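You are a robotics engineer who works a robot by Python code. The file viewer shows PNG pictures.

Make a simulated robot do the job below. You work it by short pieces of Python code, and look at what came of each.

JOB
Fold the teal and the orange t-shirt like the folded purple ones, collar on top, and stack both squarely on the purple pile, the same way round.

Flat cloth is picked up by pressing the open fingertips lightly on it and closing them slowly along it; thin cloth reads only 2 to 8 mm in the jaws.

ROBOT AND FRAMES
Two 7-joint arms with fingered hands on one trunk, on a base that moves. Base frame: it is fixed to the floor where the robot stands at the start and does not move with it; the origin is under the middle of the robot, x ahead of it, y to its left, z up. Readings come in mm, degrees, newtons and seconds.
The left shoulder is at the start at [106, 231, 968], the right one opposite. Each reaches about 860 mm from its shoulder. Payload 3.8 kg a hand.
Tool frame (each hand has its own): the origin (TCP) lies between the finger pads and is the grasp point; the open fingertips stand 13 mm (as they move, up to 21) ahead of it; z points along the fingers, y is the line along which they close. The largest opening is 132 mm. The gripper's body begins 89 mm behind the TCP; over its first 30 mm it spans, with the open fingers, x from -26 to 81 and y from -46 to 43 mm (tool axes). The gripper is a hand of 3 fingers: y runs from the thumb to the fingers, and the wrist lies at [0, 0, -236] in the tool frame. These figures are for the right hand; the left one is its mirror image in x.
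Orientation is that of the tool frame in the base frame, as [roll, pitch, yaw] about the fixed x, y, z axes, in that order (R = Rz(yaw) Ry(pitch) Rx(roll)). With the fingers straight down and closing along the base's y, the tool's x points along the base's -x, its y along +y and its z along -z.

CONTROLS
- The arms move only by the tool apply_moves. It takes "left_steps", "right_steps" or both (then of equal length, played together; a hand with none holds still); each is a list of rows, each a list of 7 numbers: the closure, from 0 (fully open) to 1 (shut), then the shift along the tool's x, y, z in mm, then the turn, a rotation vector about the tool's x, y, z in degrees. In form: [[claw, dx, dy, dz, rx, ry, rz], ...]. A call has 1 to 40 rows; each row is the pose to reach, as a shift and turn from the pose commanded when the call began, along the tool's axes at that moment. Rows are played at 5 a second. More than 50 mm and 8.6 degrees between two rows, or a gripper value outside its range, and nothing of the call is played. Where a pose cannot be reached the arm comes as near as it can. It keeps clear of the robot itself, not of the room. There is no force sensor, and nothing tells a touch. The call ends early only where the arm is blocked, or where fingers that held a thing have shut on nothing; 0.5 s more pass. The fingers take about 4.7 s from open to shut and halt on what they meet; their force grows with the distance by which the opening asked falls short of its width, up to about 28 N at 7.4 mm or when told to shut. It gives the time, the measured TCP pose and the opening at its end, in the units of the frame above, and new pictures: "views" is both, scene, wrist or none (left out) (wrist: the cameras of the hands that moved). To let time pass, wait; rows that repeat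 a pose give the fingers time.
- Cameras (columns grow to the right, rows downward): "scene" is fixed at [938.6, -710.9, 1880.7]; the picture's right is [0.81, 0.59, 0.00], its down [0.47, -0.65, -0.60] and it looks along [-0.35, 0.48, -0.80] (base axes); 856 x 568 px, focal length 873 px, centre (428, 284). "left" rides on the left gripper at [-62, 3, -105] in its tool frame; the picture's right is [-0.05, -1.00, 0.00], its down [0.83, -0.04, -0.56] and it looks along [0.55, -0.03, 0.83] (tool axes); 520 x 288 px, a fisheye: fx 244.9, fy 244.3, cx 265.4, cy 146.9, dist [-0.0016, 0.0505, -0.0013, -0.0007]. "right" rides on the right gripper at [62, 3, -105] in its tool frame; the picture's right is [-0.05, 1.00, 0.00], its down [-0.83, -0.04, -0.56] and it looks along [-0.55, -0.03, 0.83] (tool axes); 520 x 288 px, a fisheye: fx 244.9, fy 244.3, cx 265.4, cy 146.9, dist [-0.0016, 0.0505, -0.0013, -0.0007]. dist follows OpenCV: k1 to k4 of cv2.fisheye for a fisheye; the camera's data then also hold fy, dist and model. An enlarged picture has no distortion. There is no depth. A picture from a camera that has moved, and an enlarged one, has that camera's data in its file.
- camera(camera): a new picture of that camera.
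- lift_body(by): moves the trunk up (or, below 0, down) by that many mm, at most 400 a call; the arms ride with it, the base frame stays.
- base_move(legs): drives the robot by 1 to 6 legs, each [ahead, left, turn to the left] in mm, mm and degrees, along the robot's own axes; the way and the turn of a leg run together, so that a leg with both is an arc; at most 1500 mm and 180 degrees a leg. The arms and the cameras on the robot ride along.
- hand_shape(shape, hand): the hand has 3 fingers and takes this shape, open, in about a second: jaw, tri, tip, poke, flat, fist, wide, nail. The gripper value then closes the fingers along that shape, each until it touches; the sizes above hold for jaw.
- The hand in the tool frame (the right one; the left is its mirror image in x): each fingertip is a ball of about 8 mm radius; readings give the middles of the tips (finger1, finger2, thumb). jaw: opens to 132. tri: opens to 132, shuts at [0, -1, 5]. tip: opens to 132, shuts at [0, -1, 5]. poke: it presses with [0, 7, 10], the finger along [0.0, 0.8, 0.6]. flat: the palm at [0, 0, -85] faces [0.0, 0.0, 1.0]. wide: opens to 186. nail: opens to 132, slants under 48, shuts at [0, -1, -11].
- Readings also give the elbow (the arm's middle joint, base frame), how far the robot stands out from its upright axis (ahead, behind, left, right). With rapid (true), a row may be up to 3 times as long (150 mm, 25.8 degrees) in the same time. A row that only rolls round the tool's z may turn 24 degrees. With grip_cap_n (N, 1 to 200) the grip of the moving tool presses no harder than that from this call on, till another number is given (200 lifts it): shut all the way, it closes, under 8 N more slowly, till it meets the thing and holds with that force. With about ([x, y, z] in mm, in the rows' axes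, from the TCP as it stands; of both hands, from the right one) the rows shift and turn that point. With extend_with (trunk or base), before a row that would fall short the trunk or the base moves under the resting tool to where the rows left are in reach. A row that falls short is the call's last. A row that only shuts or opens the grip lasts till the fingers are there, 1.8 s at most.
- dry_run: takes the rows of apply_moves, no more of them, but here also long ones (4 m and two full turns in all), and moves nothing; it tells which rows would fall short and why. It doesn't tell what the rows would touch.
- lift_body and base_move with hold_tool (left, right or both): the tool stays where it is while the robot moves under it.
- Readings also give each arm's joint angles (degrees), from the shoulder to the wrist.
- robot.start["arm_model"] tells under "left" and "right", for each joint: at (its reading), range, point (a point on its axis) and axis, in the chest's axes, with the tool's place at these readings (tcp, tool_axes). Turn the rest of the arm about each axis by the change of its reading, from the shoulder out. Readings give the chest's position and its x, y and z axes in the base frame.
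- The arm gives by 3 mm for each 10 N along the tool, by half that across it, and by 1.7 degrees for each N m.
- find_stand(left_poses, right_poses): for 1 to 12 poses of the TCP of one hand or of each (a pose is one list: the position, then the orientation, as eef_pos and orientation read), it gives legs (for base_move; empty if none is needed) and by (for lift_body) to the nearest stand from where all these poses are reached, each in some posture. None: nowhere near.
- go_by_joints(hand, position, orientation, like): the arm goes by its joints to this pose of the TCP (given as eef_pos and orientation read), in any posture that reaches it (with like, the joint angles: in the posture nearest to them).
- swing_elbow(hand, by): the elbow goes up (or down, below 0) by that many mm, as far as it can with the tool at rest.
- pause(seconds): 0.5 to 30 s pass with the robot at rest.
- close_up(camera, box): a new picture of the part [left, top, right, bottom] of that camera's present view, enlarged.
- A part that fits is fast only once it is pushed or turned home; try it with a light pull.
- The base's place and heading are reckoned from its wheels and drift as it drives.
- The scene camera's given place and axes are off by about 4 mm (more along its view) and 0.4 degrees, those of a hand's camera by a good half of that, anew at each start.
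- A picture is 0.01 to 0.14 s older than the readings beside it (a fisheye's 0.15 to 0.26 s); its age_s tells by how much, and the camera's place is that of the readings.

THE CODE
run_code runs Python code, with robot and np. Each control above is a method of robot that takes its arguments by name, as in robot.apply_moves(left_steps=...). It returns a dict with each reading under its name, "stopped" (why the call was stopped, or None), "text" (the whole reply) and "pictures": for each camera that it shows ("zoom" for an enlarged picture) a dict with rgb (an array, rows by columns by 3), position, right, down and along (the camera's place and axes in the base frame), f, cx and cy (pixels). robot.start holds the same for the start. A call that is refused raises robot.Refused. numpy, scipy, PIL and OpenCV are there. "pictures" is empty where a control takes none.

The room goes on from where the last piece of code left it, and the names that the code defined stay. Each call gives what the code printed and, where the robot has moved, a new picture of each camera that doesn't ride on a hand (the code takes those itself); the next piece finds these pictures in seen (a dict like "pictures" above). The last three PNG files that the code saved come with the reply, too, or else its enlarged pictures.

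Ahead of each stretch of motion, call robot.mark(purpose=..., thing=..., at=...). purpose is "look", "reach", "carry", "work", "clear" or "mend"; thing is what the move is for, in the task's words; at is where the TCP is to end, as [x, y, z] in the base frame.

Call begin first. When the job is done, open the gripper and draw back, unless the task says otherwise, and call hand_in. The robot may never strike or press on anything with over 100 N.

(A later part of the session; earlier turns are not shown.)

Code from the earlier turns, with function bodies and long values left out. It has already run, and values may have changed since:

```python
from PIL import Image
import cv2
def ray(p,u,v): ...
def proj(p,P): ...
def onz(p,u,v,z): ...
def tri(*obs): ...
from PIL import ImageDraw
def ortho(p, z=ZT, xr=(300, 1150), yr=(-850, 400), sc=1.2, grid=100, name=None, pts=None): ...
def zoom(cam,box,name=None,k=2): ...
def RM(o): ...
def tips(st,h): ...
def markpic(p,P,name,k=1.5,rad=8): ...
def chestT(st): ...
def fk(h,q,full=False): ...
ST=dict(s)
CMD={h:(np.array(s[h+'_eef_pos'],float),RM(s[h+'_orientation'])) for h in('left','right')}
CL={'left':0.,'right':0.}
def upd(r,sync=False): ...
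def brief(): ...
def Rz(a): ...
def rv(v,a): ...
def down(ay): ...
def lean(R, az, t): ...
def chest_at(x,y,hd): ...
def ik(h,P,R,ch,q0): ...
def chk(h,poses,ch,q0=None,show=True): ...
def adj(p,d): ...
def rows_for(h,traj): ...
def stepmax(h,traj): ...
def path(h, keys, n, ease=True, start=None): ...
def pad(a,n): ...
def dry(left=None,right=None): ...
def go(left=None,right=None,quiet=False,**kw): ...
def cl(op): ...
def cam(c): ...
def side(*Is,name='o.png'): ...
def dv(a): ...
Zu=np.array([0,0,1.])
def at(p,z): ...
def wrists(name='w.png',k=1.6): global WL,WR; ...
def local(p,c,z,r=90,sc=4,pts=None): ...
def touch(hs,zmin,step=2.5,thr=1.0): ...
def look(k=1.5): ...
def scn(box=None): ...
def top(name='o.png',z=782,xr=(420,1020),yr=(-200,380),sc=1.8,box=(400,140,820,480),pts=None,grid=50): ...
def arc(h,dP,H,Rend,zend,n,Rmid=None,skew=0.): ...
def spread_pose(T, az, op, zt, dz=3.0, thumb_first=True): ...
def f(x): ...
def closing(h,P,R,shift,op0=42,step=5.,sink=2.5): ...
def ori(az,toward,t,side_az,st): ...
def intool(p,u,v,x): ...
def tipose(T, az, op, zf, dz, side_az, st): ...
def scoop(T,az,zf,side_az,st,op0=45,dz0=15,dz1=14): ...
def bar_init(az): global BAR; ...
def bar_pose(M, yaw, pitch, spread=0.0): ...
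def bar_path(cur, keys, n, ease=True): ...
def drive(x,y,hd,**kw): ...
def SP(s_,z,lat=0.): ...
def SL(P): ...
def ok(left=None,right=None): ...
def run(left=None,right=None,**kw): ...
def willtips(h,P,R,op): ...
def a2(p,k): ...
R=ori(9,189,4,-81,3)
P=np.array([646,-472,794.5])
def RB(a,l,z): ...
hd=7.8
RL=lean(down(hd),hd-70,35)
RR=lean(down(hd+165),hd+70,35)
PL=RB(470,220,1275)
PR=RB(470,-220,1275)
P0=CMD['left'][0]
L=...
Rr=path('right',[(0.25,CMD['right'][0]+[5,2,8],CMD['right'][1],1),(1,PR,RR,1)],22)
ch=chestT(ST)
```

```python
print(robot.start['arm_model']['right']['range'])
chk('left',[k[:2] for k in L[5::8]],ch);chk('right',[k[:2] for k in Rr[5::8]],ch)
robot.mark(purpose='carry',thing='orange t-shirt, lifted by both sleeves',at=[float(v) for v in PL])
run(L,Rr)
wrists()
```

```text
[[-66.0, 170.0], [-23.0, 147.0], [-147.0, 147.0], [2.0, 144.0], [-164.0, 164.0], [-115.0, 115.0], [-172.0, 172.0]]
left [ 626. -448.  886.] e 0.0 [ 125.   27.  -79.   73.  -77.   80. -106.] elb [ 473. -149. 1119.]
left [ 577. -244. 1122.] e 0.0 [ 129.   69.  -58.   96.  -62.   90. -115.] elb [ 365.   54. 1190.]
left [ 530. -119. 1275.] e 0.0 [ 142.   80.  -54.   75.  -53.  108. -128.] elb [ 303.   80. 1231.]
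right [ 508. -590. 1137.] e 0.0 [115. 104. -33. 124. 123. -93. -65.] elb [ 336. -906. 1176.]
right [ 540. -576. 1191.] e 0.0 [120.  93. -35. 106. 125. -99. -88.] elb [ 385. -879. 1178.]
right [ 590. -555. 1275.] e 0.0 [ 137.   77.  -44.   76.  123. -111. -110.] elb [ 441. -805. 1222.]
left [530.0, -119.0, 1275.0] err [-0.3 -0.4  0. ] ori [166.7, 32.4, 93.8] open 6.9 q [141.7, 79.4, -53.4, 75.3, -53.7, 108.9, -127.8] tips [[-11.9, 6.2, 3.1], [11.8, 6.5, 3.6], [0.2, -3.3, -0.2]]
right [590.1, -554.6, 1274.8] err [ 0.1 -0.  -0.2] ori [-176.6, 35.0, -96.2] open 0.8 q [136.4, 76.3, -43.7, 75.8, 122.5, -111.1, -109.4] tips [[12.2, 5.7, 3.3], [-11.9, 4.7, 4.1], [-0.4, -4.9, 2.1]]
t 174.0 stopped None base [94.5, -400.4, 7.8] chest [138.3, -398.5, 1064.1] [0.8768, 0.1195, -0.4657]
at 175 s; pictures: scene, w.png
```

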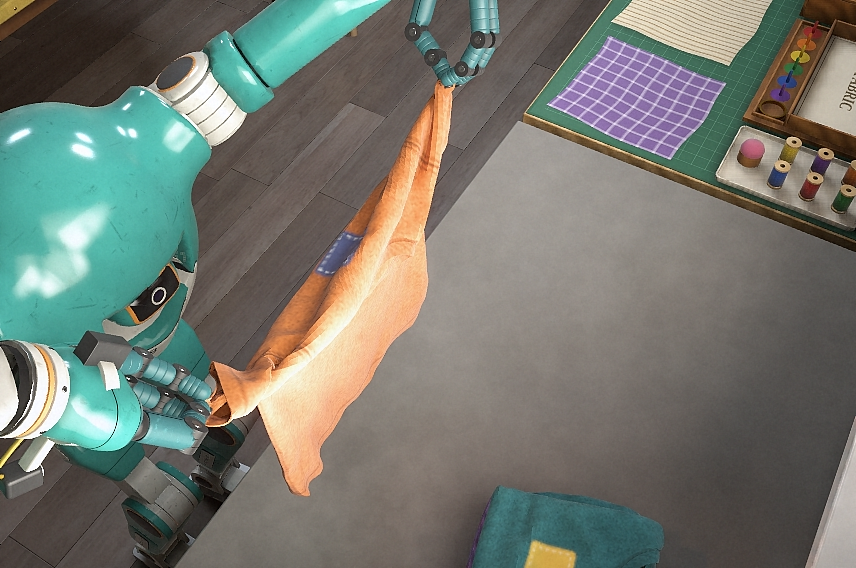

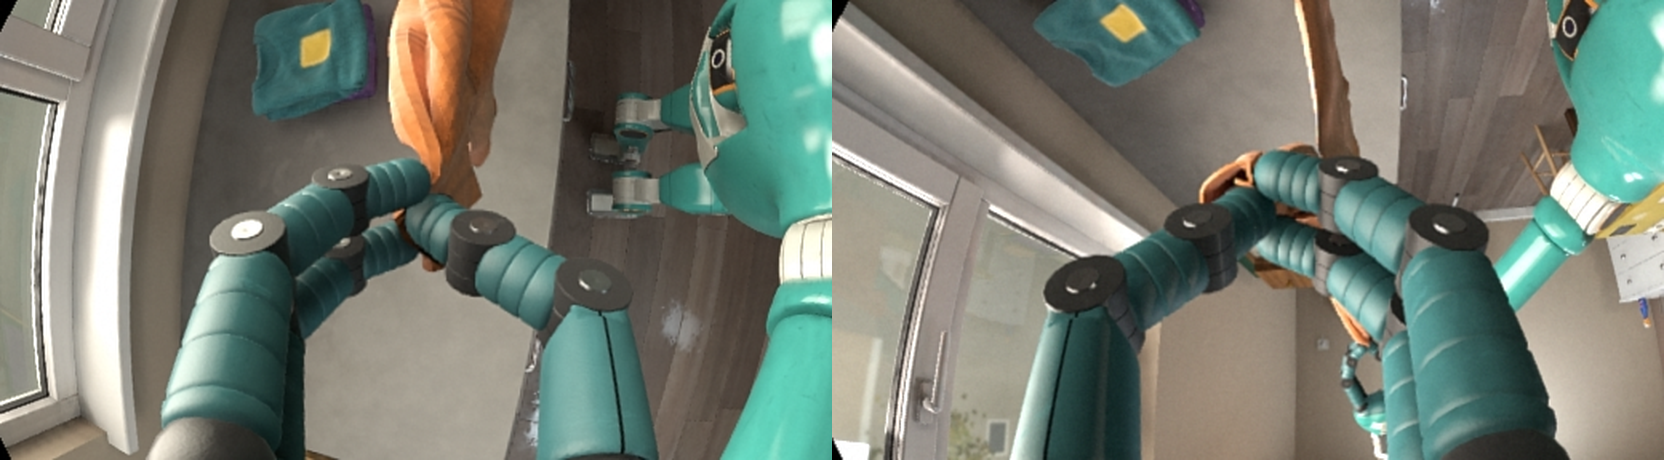

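```python
zoom('scene',[180,60,480,300],'z1.png',1.5)
zoom('scene',[150,270,450,510],'z2.png',1.5)
a=zoom('left',[200,0,360,160]);b=zoom('right',[200,0,400,200])
side(*[Image.fromarray(p['rgb']).resize((800,800),Image.LANCZOS) for p in(a,b)],name='w.png')
```

```text
at 175 s; pictures: z1.png, z2.png, w.png
```

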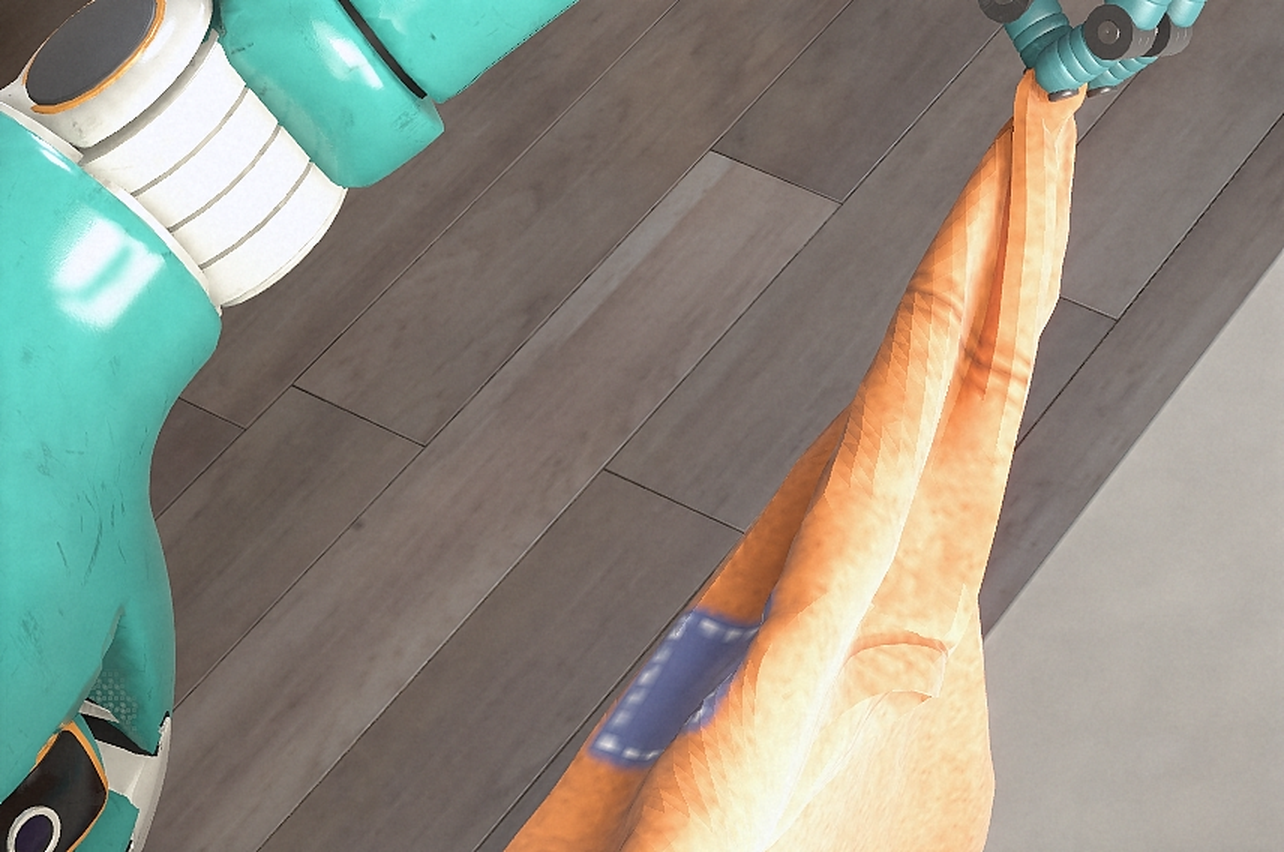

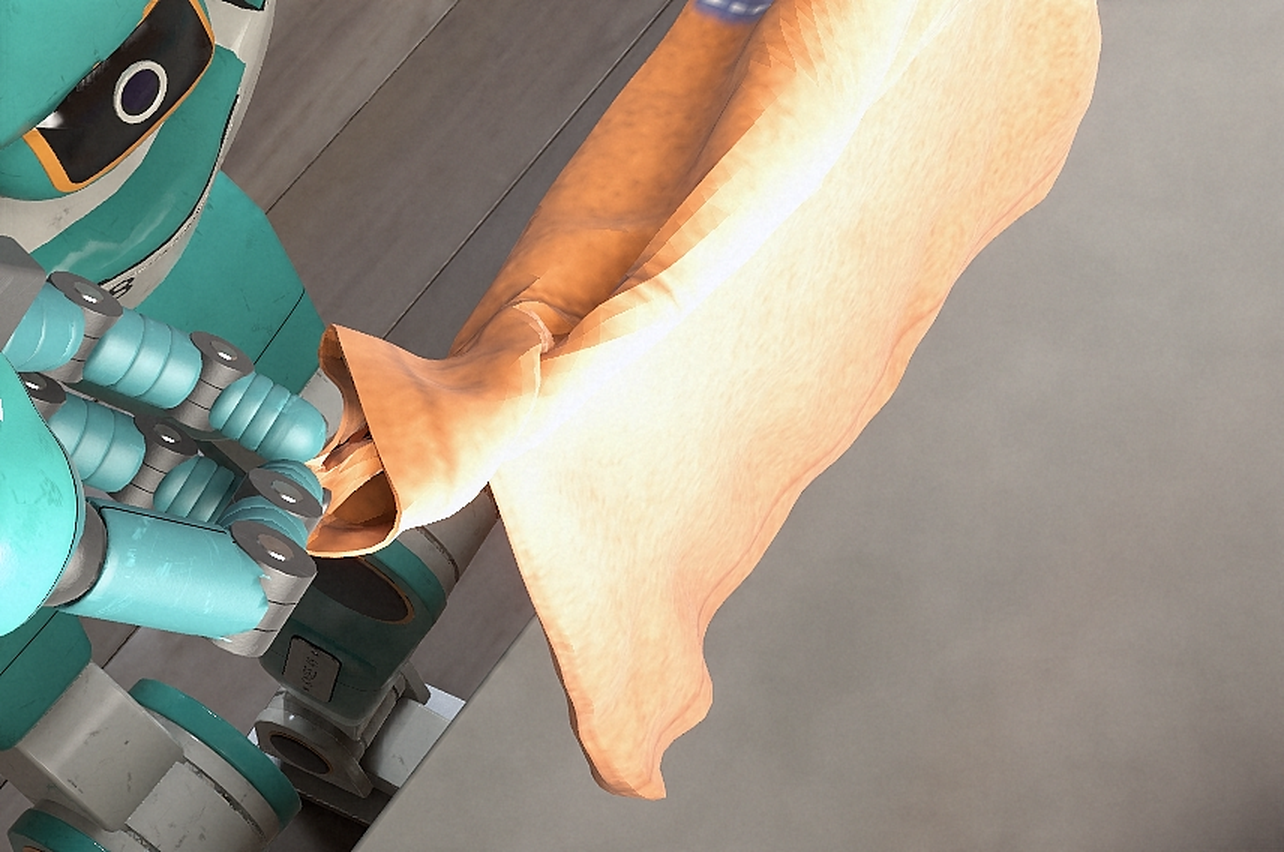

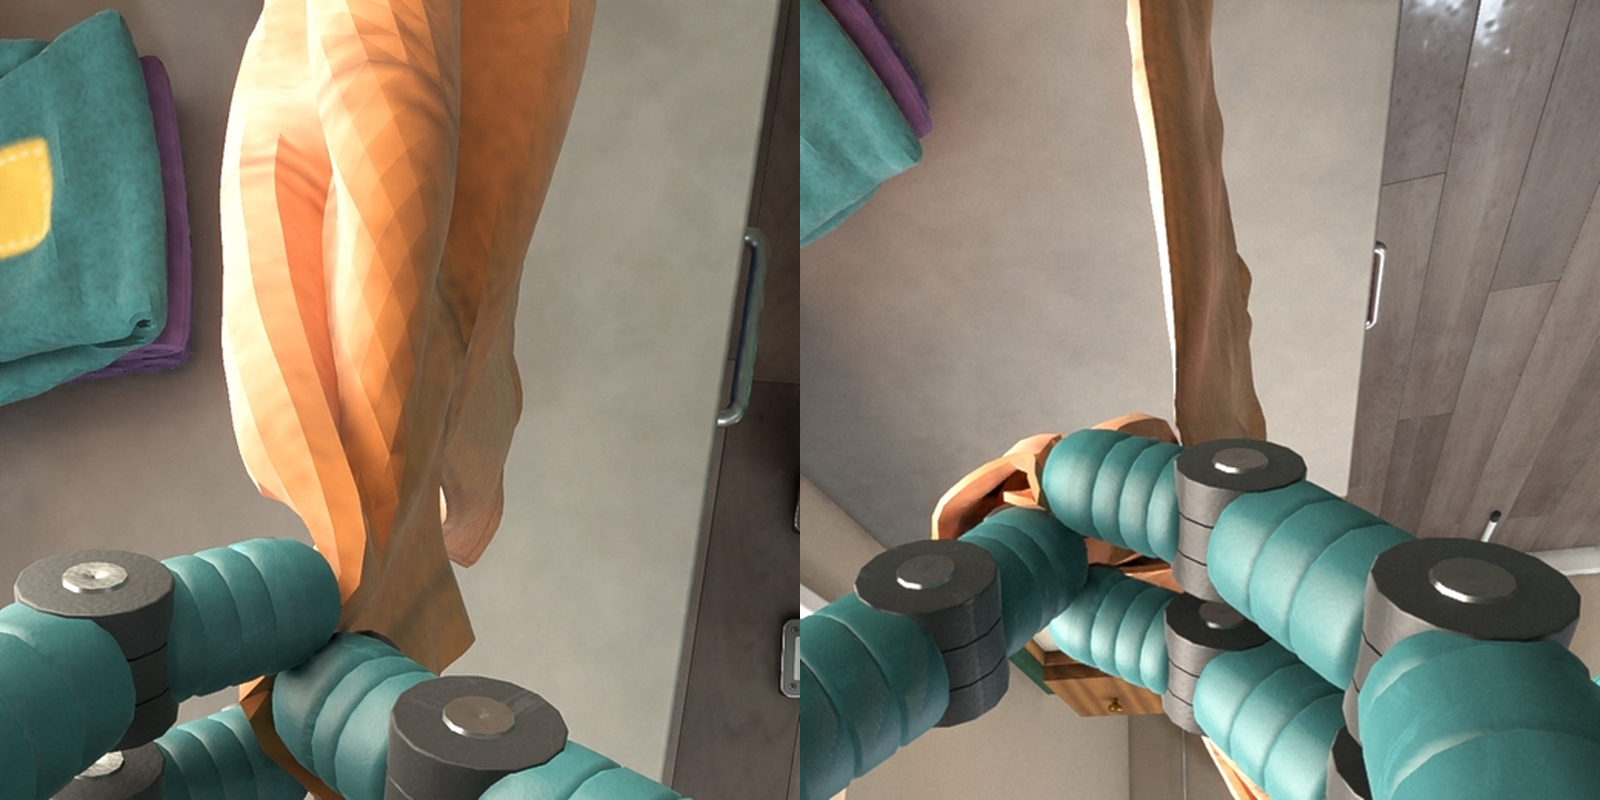

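```python
import linecache
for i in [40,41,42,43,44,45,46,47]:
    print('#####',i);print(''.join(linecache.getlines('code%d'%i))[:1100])
p=scn()
Pl,Pr_=CMD['left'][0],CMD['right'][0];n=np.cross(Pl-Pr_,Zu);n/=np.linalg.norm(n)
def onpl(p,u,v,off=0):
    o,d=ray(p,u,v);return (o+d*((Pl+n*off-o)@n)/(d@n)).round()
print(n)
for u,v in[(306,495),(322,470),(380,365),(421,312),(427,275),(258,405),(340,254)]: print(u,v,onpl(p,u,v))
```

```text
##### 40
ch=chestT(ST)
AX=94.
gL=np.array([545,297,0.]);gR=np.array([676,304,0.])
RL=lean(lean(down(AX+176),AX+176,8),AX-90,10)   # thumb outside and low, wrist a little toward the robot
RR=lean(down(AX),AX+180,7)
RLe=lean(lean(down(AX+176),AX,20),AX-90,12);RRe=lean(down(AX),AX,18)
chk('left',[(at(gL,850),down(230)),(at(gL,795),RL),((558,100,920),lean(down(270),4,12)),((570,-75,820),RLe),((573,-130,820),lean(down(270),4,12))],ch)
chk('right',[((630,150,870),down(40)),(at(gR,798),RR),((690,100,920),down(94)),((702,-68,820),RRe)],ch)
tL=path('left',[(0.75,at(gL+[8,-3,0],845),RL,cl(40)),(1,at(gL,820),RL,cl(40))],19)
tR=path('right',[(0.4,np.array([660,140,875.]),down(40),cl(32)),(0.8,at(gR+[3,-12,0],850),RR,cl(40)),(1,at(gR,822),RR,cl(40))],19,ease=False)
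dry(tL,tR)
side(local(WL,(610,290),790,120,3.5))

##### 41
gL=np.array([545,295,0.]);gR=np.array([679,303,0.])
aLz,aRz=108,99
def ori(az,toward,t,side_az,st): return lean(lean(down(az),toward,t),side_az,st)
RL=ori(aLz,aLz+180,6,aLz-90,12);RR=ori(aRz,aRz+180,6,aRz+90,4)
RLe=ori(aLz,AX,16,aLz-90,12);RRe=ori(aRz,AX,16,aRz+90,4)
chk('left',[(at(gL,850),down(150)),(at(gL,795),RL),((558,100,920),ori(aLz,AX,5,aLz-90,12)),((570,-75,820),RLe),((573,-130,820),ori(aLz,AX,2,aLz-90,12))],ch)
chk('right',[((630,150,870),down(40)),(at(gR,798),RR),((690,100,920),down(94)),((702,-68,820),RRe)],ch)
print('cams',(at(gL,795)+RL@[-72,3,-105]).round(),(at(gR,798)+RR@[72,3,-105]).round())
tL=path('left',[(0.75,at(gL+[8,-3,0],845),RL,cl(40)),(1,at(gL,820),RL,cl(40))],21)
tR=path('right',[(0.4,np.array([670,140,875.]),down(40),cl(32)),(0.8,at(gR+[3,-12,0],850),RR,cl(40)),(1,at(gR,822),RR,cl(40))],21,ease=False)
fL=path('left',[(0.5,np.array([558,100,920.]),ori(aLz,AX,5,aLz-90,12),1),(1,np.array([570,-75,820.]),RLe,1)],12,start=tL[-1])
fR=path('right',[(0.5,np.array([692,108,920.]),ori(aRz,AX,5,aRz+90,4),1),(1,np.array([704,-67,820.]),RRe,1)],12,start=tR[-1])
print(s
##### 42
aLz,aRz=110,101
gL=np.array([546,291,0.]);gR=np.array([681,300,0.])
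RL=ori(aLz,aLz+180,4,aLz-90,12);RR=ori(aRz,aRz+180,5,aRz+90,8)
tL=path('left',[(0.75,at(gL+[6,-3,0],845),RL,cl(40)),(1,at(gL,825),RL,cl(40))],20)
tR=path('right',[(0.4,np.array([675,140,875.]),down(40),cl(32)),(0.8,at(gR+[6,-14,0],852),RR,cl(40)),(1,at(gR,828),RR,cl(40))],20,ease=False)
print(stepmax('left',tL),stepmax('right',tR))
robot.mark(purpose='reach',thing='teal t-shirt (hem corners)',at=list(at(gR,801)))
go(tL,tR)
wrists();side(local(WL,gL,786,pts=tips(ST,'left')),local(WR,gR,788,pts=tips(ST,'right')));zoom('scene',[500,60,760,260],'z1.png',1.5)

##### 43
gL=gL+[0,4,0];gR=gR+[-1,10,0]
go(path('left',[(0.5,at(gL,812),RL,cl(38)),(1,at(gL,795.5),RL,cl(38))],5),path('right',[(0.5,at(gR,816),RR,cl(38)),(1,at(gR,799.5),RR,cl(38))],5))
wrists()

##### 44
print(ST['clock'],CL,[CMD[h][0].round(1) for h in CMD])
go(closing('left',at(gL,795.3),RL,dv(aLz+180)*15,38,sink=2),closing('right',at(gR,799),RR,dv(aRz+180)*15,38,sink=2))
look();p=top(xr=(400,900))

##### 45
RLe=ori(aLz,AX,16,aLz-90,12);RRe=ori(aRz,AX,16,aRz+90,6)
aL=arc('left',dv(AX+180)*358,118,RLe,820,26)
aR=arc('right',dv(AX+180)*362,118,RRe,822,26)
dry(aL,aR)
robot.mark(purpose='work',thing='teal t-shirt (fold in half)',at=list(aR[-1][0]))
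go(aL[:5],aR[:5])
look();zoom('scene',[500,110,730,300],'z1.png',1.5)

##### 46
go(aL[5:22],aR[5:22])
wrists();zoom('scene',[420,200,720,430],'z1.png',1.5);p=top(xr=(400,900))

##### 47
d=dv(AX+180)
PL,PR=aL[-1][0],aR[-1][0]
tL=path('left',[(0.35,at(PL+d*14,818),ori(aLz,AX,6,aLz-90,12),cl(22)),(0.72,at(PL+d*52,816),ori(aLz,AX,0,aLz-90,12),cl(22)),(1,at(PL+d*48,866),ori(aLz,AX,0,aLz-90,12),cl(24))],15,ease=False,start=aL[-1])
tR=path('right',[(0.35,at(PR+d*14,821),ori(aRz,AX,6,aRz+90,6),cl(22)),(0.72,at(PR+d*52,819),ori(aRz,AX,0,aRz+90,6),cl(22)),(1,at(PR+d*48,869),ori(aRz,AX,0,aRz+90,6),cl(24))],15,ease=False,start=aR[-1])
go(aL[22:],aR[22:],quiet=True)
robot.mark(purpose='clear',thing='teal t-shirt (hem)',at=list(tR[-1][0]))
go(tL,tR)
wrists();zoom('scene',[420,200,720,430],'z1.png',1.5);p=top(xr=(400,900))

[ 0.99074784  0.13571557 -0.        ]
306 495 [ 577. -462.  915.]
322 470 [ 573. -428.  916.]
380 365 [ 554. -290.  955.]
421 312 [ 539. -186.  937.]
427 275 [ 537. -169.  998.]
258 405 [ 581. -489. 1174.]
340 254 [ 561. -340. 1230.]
at 175 s; pictures: none, as the robot has not moved
```

```python
def vplane(p,M,u,name,lr=(-300,300),zr=(850,1330),sc=2,gam=2.2):
    W=int((lr[1]-lr[0])*sc);H=int((zr[1]-zr[0])*sc);jj,ii=np.meshgrid(np.arange(W),np.arange(H))
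    P=np.array([M[0],M[1],0])+(lr[0]+jj/sc)[...,None]*u+(zr[1]-ii/sc)[...,None]*Zu
    a,b=proj(p,P);im=cv2.remap(p['rgb'],a.astype(np.float32),b.astype(np.float32),cv2.INTER_CUBIC)
    im=(255*(im/255.)**gam).astype(np.uint8);I=Image.fromarray(im);d=ImageDraw.Draw(I,'RGBA')
    for z in range(int(zr[0]),int(zr[1]),50): d.line([(0,(zr[1]-z)*sc),(W,(zr[1]-z)*sc)],fill=(255,255,255,60));d.text((2,(zr[1]-z)*sc-11),str(z),fill=(255,255,0,255))
    for l in range(lr[0],lr[1],50): d.line([((l-lr[0])*sc,0),((l-lr[0])*sc,H)],fill=(255,255,255,60));d.text(((l-lr[0])*sc+2,2),str(l),fill=(255,255,0,255))
    I.save(name)
pv=scn([60,50,560,530])
vplane(pv,(Pl+Pr_)/2+n*10,dv(97.8),'o.png')
print(tri((WL,478/1.6,163/1.6),(scn(),421,312)),tri((WL,478/1.6,163/1.6),(scn(),412,325)))
zoom('scene',[330,200,450,300],'z1.png',1.5)
I=Image.open('z1.png');Image.fromarray((255*(np.array(I)/255.)**3).astype(np.uint8)).save('z1.png')
```

```text
(array([ 542.8, -193.4,  949.3]), [2.0, 2.0]) (array([ 540.1, -200.7,  925.1]), [3.5, 3.5])
at 175 s; pictures: o.png, z1.png
```

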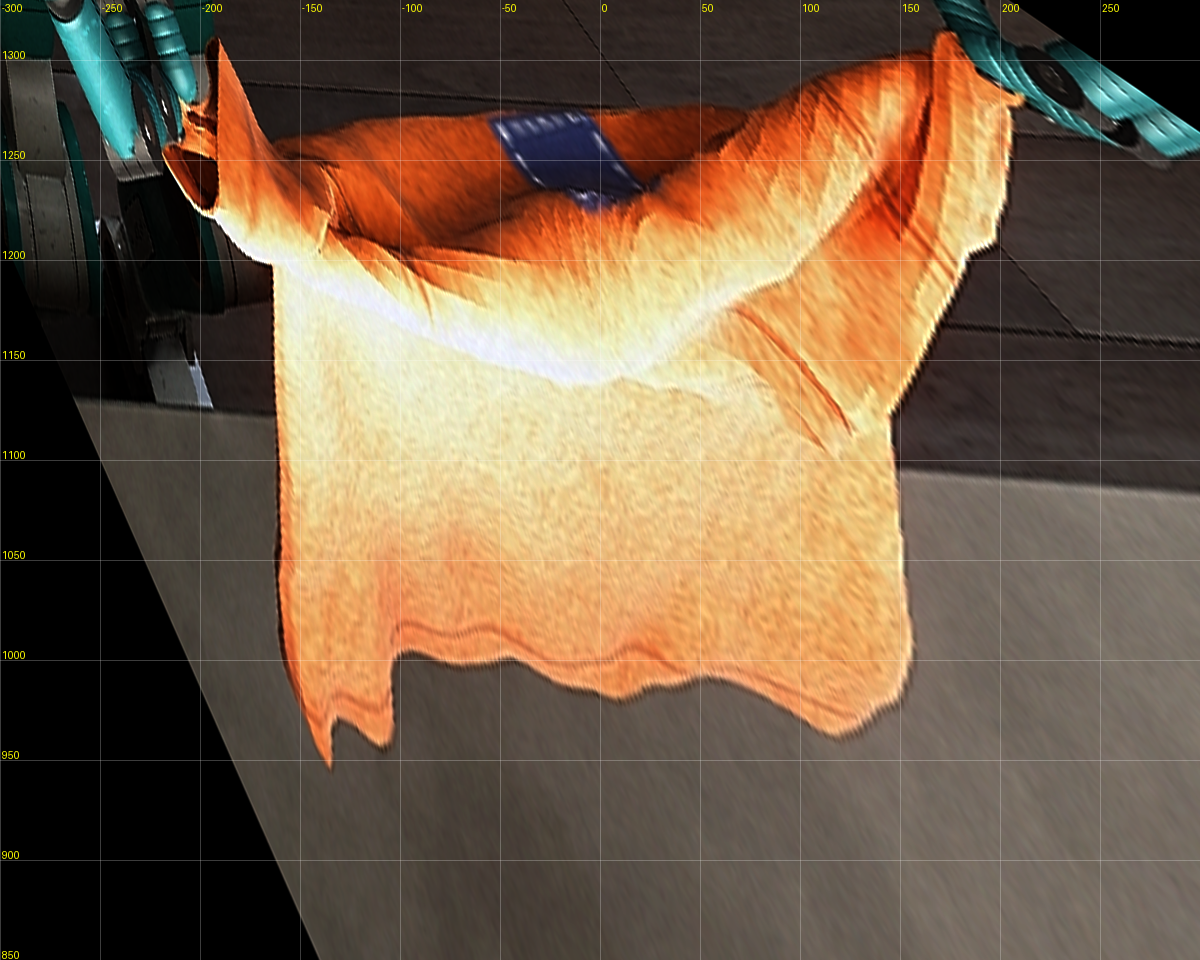

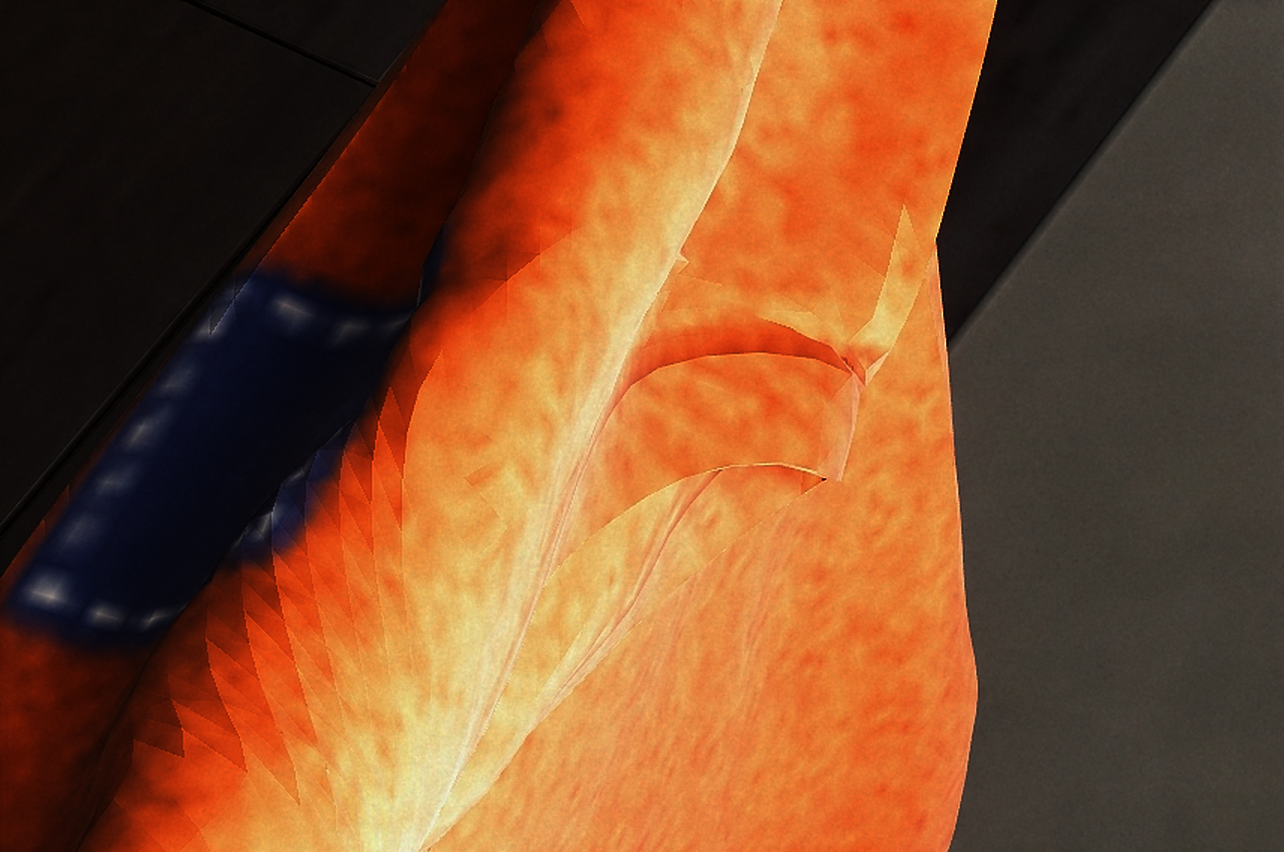

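```python
def hang(a,z,pitch,sidel,half=218,lat=0,base=None):
    x,y,h=base if base is not None else ST['robot x, y, heading']
    o={}
    for hh,s,az in(('left',1,h),('right',-1,h+165)):
        P=np.array([x,y,0])+Rz(h)@np.array([a,lat+s*half,z],float)
        R=lean(lean(down(az),h-90*s,sidel),h,pitch)
        o[hh]=(P,R)
    return o
B=(130,42,5.6);ch=chest_at(*B)
keys=[(640,1215,35,25),(790,1150,52,15),(740,1085,46,15),(600,945,28,18),(470,835,8,20),(415,808,0,20)]
for hh in('left','right'): chk(hh,[hang(*k,base=B)[hh] for k in keys],ch)
```

```text
left [ 746.  321. 1215.] e 0.0 [ 133.   73.  -58.   72.  -76.   86. -151.] elb [ 400.  501. 1203.]
left [ 895.  336. 1150.] e 0.0 [ 126.   62.  -65.   61.  -95.   61. -157.] elb [ 450.  462. 1169.]
left [ 845.  331. 1085.] e 0.0 [ 120.   71.  -67.   79.  -95.   62. -147.] elb [ 422.  504. 1151.]
left [706. 318. 945.] e 0.0 [ 109.   85.  -69.  108.  -87.   60. -134.] elb [ 356.  561. 1127.]
left [576. 305. 835.] e 0.0 [  98.   91.  -73.  122.  -80.   58. -130.] elb [ 321.  581. 1110.]
left [522. 299. 808.] e 0.0 [  93.   93.  -73.  126.  -77.   59. -128.] elb [ 310.  586. 1105.]
right [ 788. -113. 1215.] e 0.0 [ 129.   71.  -51.   72.  100.  -89. -136.] elb [ 492. -351. 1192.]
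right [ 938.  -98. 1150.] e 0.0 [ 123.   61.  -58.   61.   81.  -64. -143.] elb [ 531. -305. 1156.]
right [ 888. -103. 1085.] e 0.0 [ 116.   69.  -58.   79.   82.  -65. -132.] elb [ 512. -352. 1134.]
right [ 748. -116.  945.] e 0.0 [ 102.   84.  -61.  107.   91.  -63. -119.] elb [ 455. -424. 1111.]
right [ 619. -129.  835.] e 0.0 [  91.   90.  -65.  121.   99.  -61. -114.] elb [ 422. -452. 1097.]
right [ 564. -134.  808.] e 0.0 [  87.   92.  -66.  126.  102.  -61. -113.] elb [ 411. -459. 1093.]
at 175 s; pictures: none, as the robot has not moved
```

```python
robot.mark(purpose='carry',thing='orange t-shirt to the free part of the table',at=[543,302,810])
drive(130,42,5.6)
upd(robot.camera(camera='scene'),True);brief()
wrists()
```

```text
left [581.6, 312.2, 1274.8] err [-1.8  2.4 -0.2] ori [166.4, 32.7, 90.8] open 6.9 q [141.4, 79.8, -53.2, 75.7, -53.5, 108.3, -127.9] tips [[-11.9, 6.2, 3.1], [11.8, 6.5, 3.6], [0.2, -3.3, -0.2]]
right [618.7, -125.7, 1275.1] err [-1.6  3.   0.1] ori [-176.5, 35.0, -99.1] open 0.8 q [136.4, 76.4, -43.7, 76.0, 122.5, -111.1, -109.3] tips [[12.2, 5.7, 3.3], [-11.9, 4.7, 4.1], [-0.4, -4.9, 2.1]]
t 179.9 stopped None base [133.5, 51.2, 4.8] chest [176.0, 52.8, 1064.3] [0.8819, 0.0746, -0.4655]
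left [581.6, 312.2, 1274.8] err [0. 0. 0.] ori [166.4, 32.7, 90.8] open 6.9 q [141.4, 79.8, -53.2, 75.7, -53.5, 108.3, -127.9] tips [[-11.9, 6.2, 3.1], [11.8, 6.5, 3.6], [0.2, -3.3, -0.2]]
right [618.7, -125.7, 1275.1] err [0. 0. 0.] ori [-176.5, 35.0, -99.1] open 0.8 q [136.4, 76.4, -43.7, 76.0, 122.5, -111.1, -109.3] tips [[12.2, 5.7, 3.3], [-11.9, 4.7, 4.1], [-0.4, -4.9, 2.1]]
t 179.9 stopped None base [133.5, 51.2, 4.8] chest [176.0, 52.8, 1064.3] [0.8819, 0.0746, -0.4655]
at 181 s; pictures: scene, w.png
```

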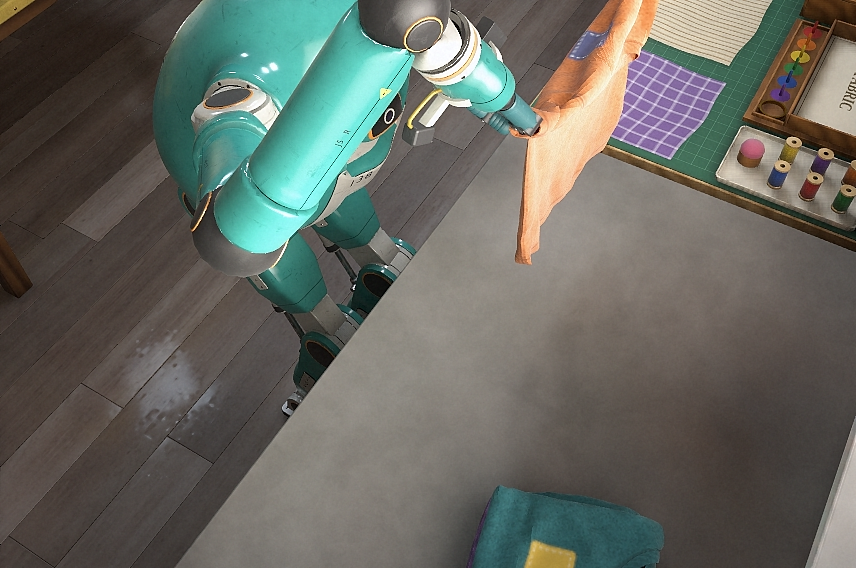

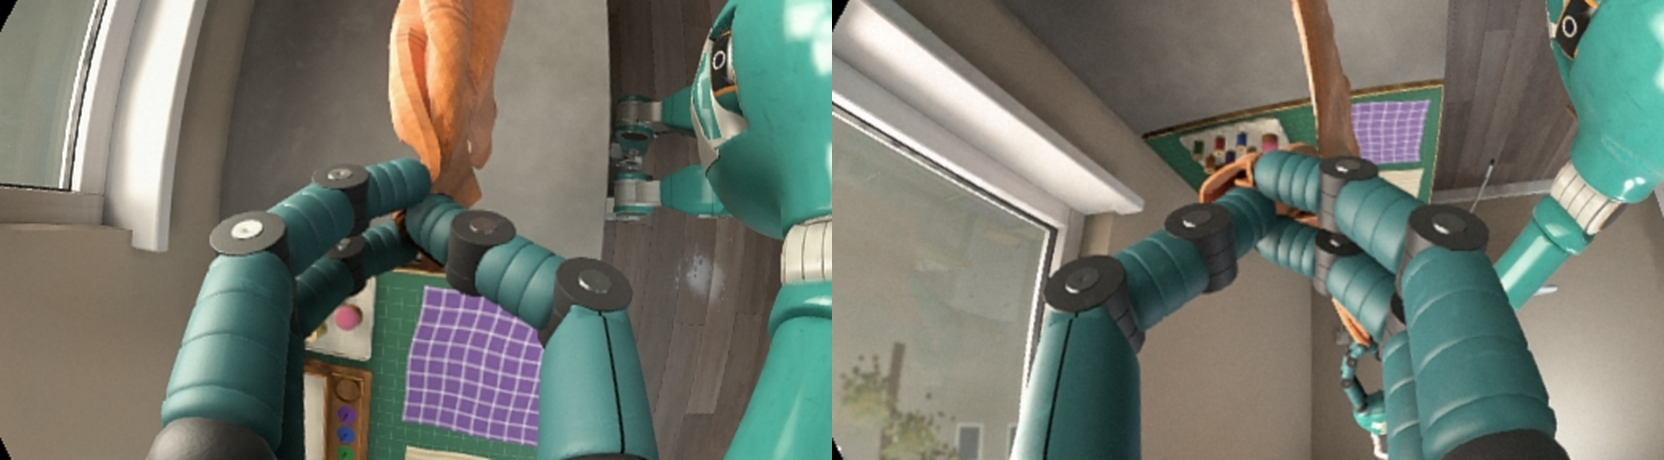

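```python
B=(130,34,5.6)
ks=[(0.22,(640,1232,30,27)),(0.44,(790,1160,52,15)),(0.58,(748,1090,46,15)),(0.8,(610,950,28,18)),(1,(490,850,10,20))]
L=path('left',[(t,)+hang(*k,base=B)['left']+(1,) for t,k in ks],32)
Rr=path('right',[(t,)+hang(*k,base=B)['right']+(1,) for t,k in ks],32)
print(max(np.linalg.norm(a[0]-b[0]) for a,b in zip(L,Rr)),stepmax('left',L),stepmax('right',Rr))
robot.mark(purpose='work',thing='orange t-shirt (lay it out face down)',at=[float(v) for v in hang(415,808,0,20,base=B)['right'][0]])
run(L,Rr)
wrists();p=top(xr=(380,980),yr=(-220,400),sc=1.7)
```

```text
439.4484348654735 (np.float64(34.7), np.float64(4.3)) (np.float64(34.7), np.float64(4.3))
left [596.2, 298.5, 850.0] err [-0.2 -0.3  0. ] ori [169.4, 19.7, 91.9] open 6.7 q [97.5, 89.5, -70.5, 120.8, -81.5, 59.5, -127.5] tips [[-11.9, 6.2, 3.1], [11.8, 6.5, 3.6], [-0.3, -3.0, 0.2]]
right [638.5, -135.3, 849.5] err [-0.4 -0.2 -0.5] ori [-174.9, 21.5, -96.5] open 0.7 q [89.6, 89.8, -61.5, 118.3, 99.7, -62.6, -118.0] tips [[12.2, 5.7, 3.3], [-11.9, 4.7, 4.1], [-0.4, -4.9, 2.1]]
t 187.8 stopped None base [133.6, 51.4, 4.8] chest [176.0, 52.8, 1065.6] [0.8831, 0.0748, -0.4633]
at 188 s; pictures: scene, w.png, o.png
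```

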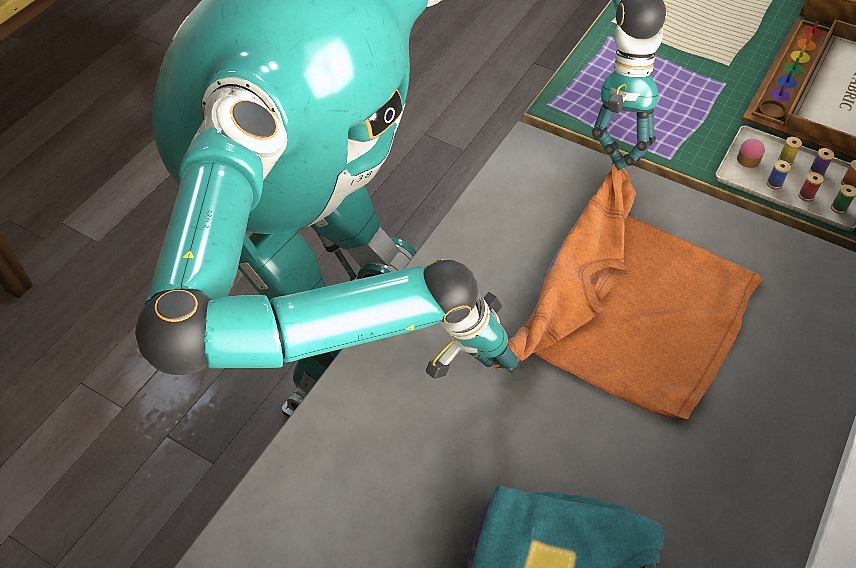

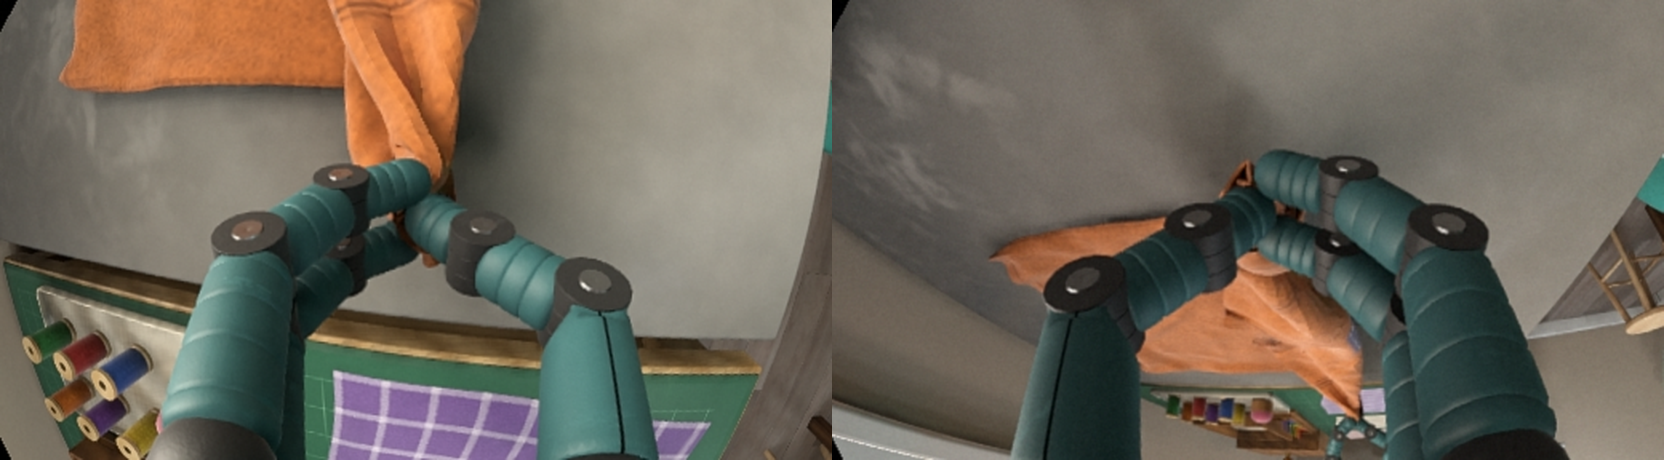

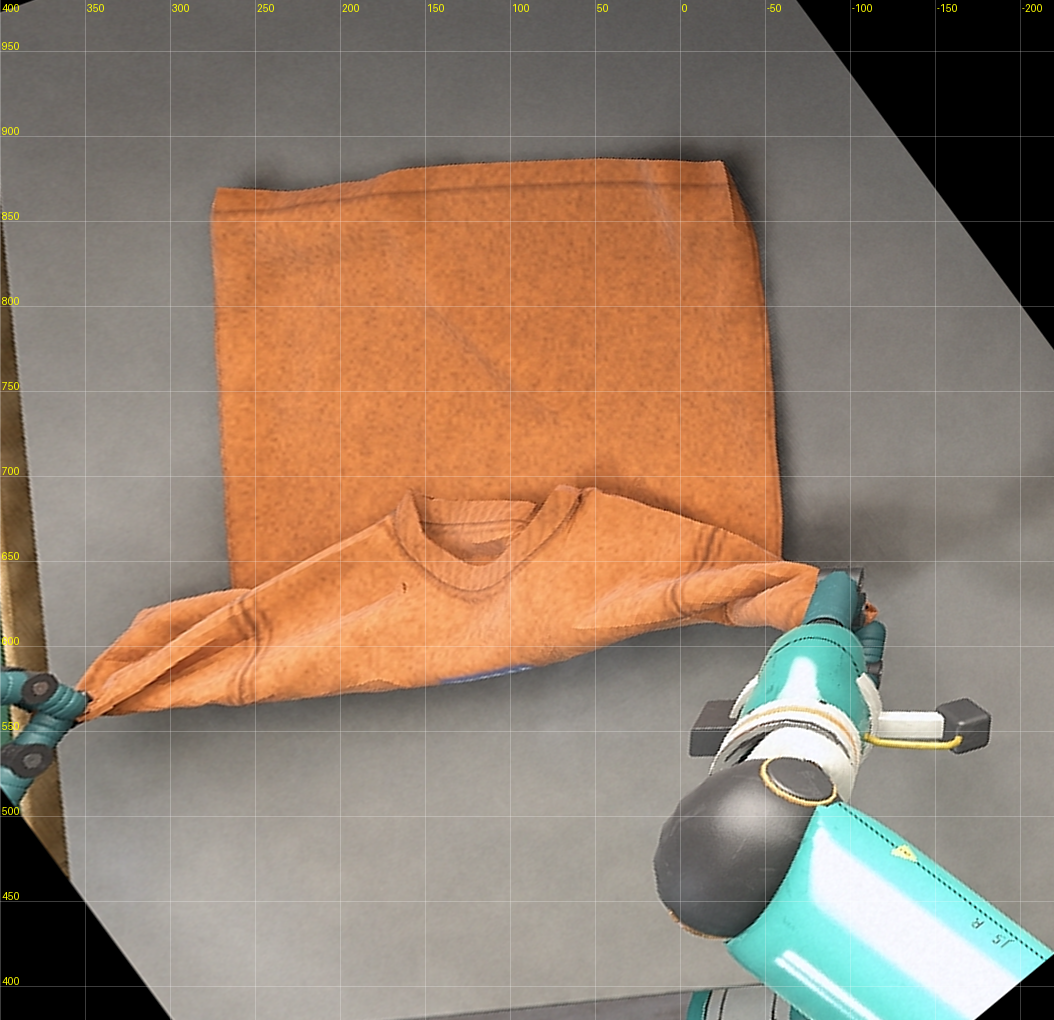

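```python
e=hang(448,803,0,14,base=B)
L=path('left',[(1,)+e['left']+(1,)],6);Rr=path('right',[(1,e['right'][0]+[10,0,3],e['right'][1],1)],6)
run(L,Rr,quiet=True)
CL['left']=cl(9);CL['right']=cl(5)
robot.mark(purpose='clear',thing='orange t-shirt (sleeves)',at=[600,-130,865])
PL,PR=CMD['left'][0].copy(),CMD['right'][0].copy();RL,RR=CMD['left'][1],CMD['right'][1]
L=path('left',[(0.45,PL+[0,6,4],RL,cl(32)),(0.7,PL+[2,18,28],RL,cl(40)),(1,PL+[12,5,66],lean(down(14),-80,8),cl(40))],11,ease=False)
Rr=path('right',[(0.45,PR+[0,-8,3],RR,cl(30)),(0.7,PR+[2,-22,28],RR,cl(40)),(1,PR+[12,-10,66],lean(down(166),80,8),cl(40))],11,ease=False)
run(L,Rr)
wrists();p=top(xr=(380,980),yr=(-220,400),sc=1.7);zoom('scene',[470,150,710,390],'z1.png',1.6)
```

```text
left [566.7, 299.1, 869.7] err [ 0.1 -0.6  0.7] ori [-179.3, 7.8, 104.0] open 39.3 q [107.3, 83.7, -73.3, 119.8, -78.3, 78.4, -110.3] tips [[-12.8, 28.8, 4.9], [11.1, 27.8, 4.5], [-0.3, -28.7, 3.9]]
right [619.5, -148.9, 871.8] err [ 0.4  0.3 -0.2] ori [179.7, 7.9, -104.0] open 39.3 q [97.9, 84.9, -62.2, 117.4, 99.3, -82.1, -104.8] tips [[11.6, 28.1, 6.5], [-11.5, 28.0, 4.9], [0.0, -29.1, 3.7]]
t 193.3 stopped None base [133.6, 51.4, 4.8] chest [176.1, 52.8, 1065.3] [0.8828, 0.0748, -0.4638]
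at 193 s; pictures: scene, w.png, o.png, z1.png
```

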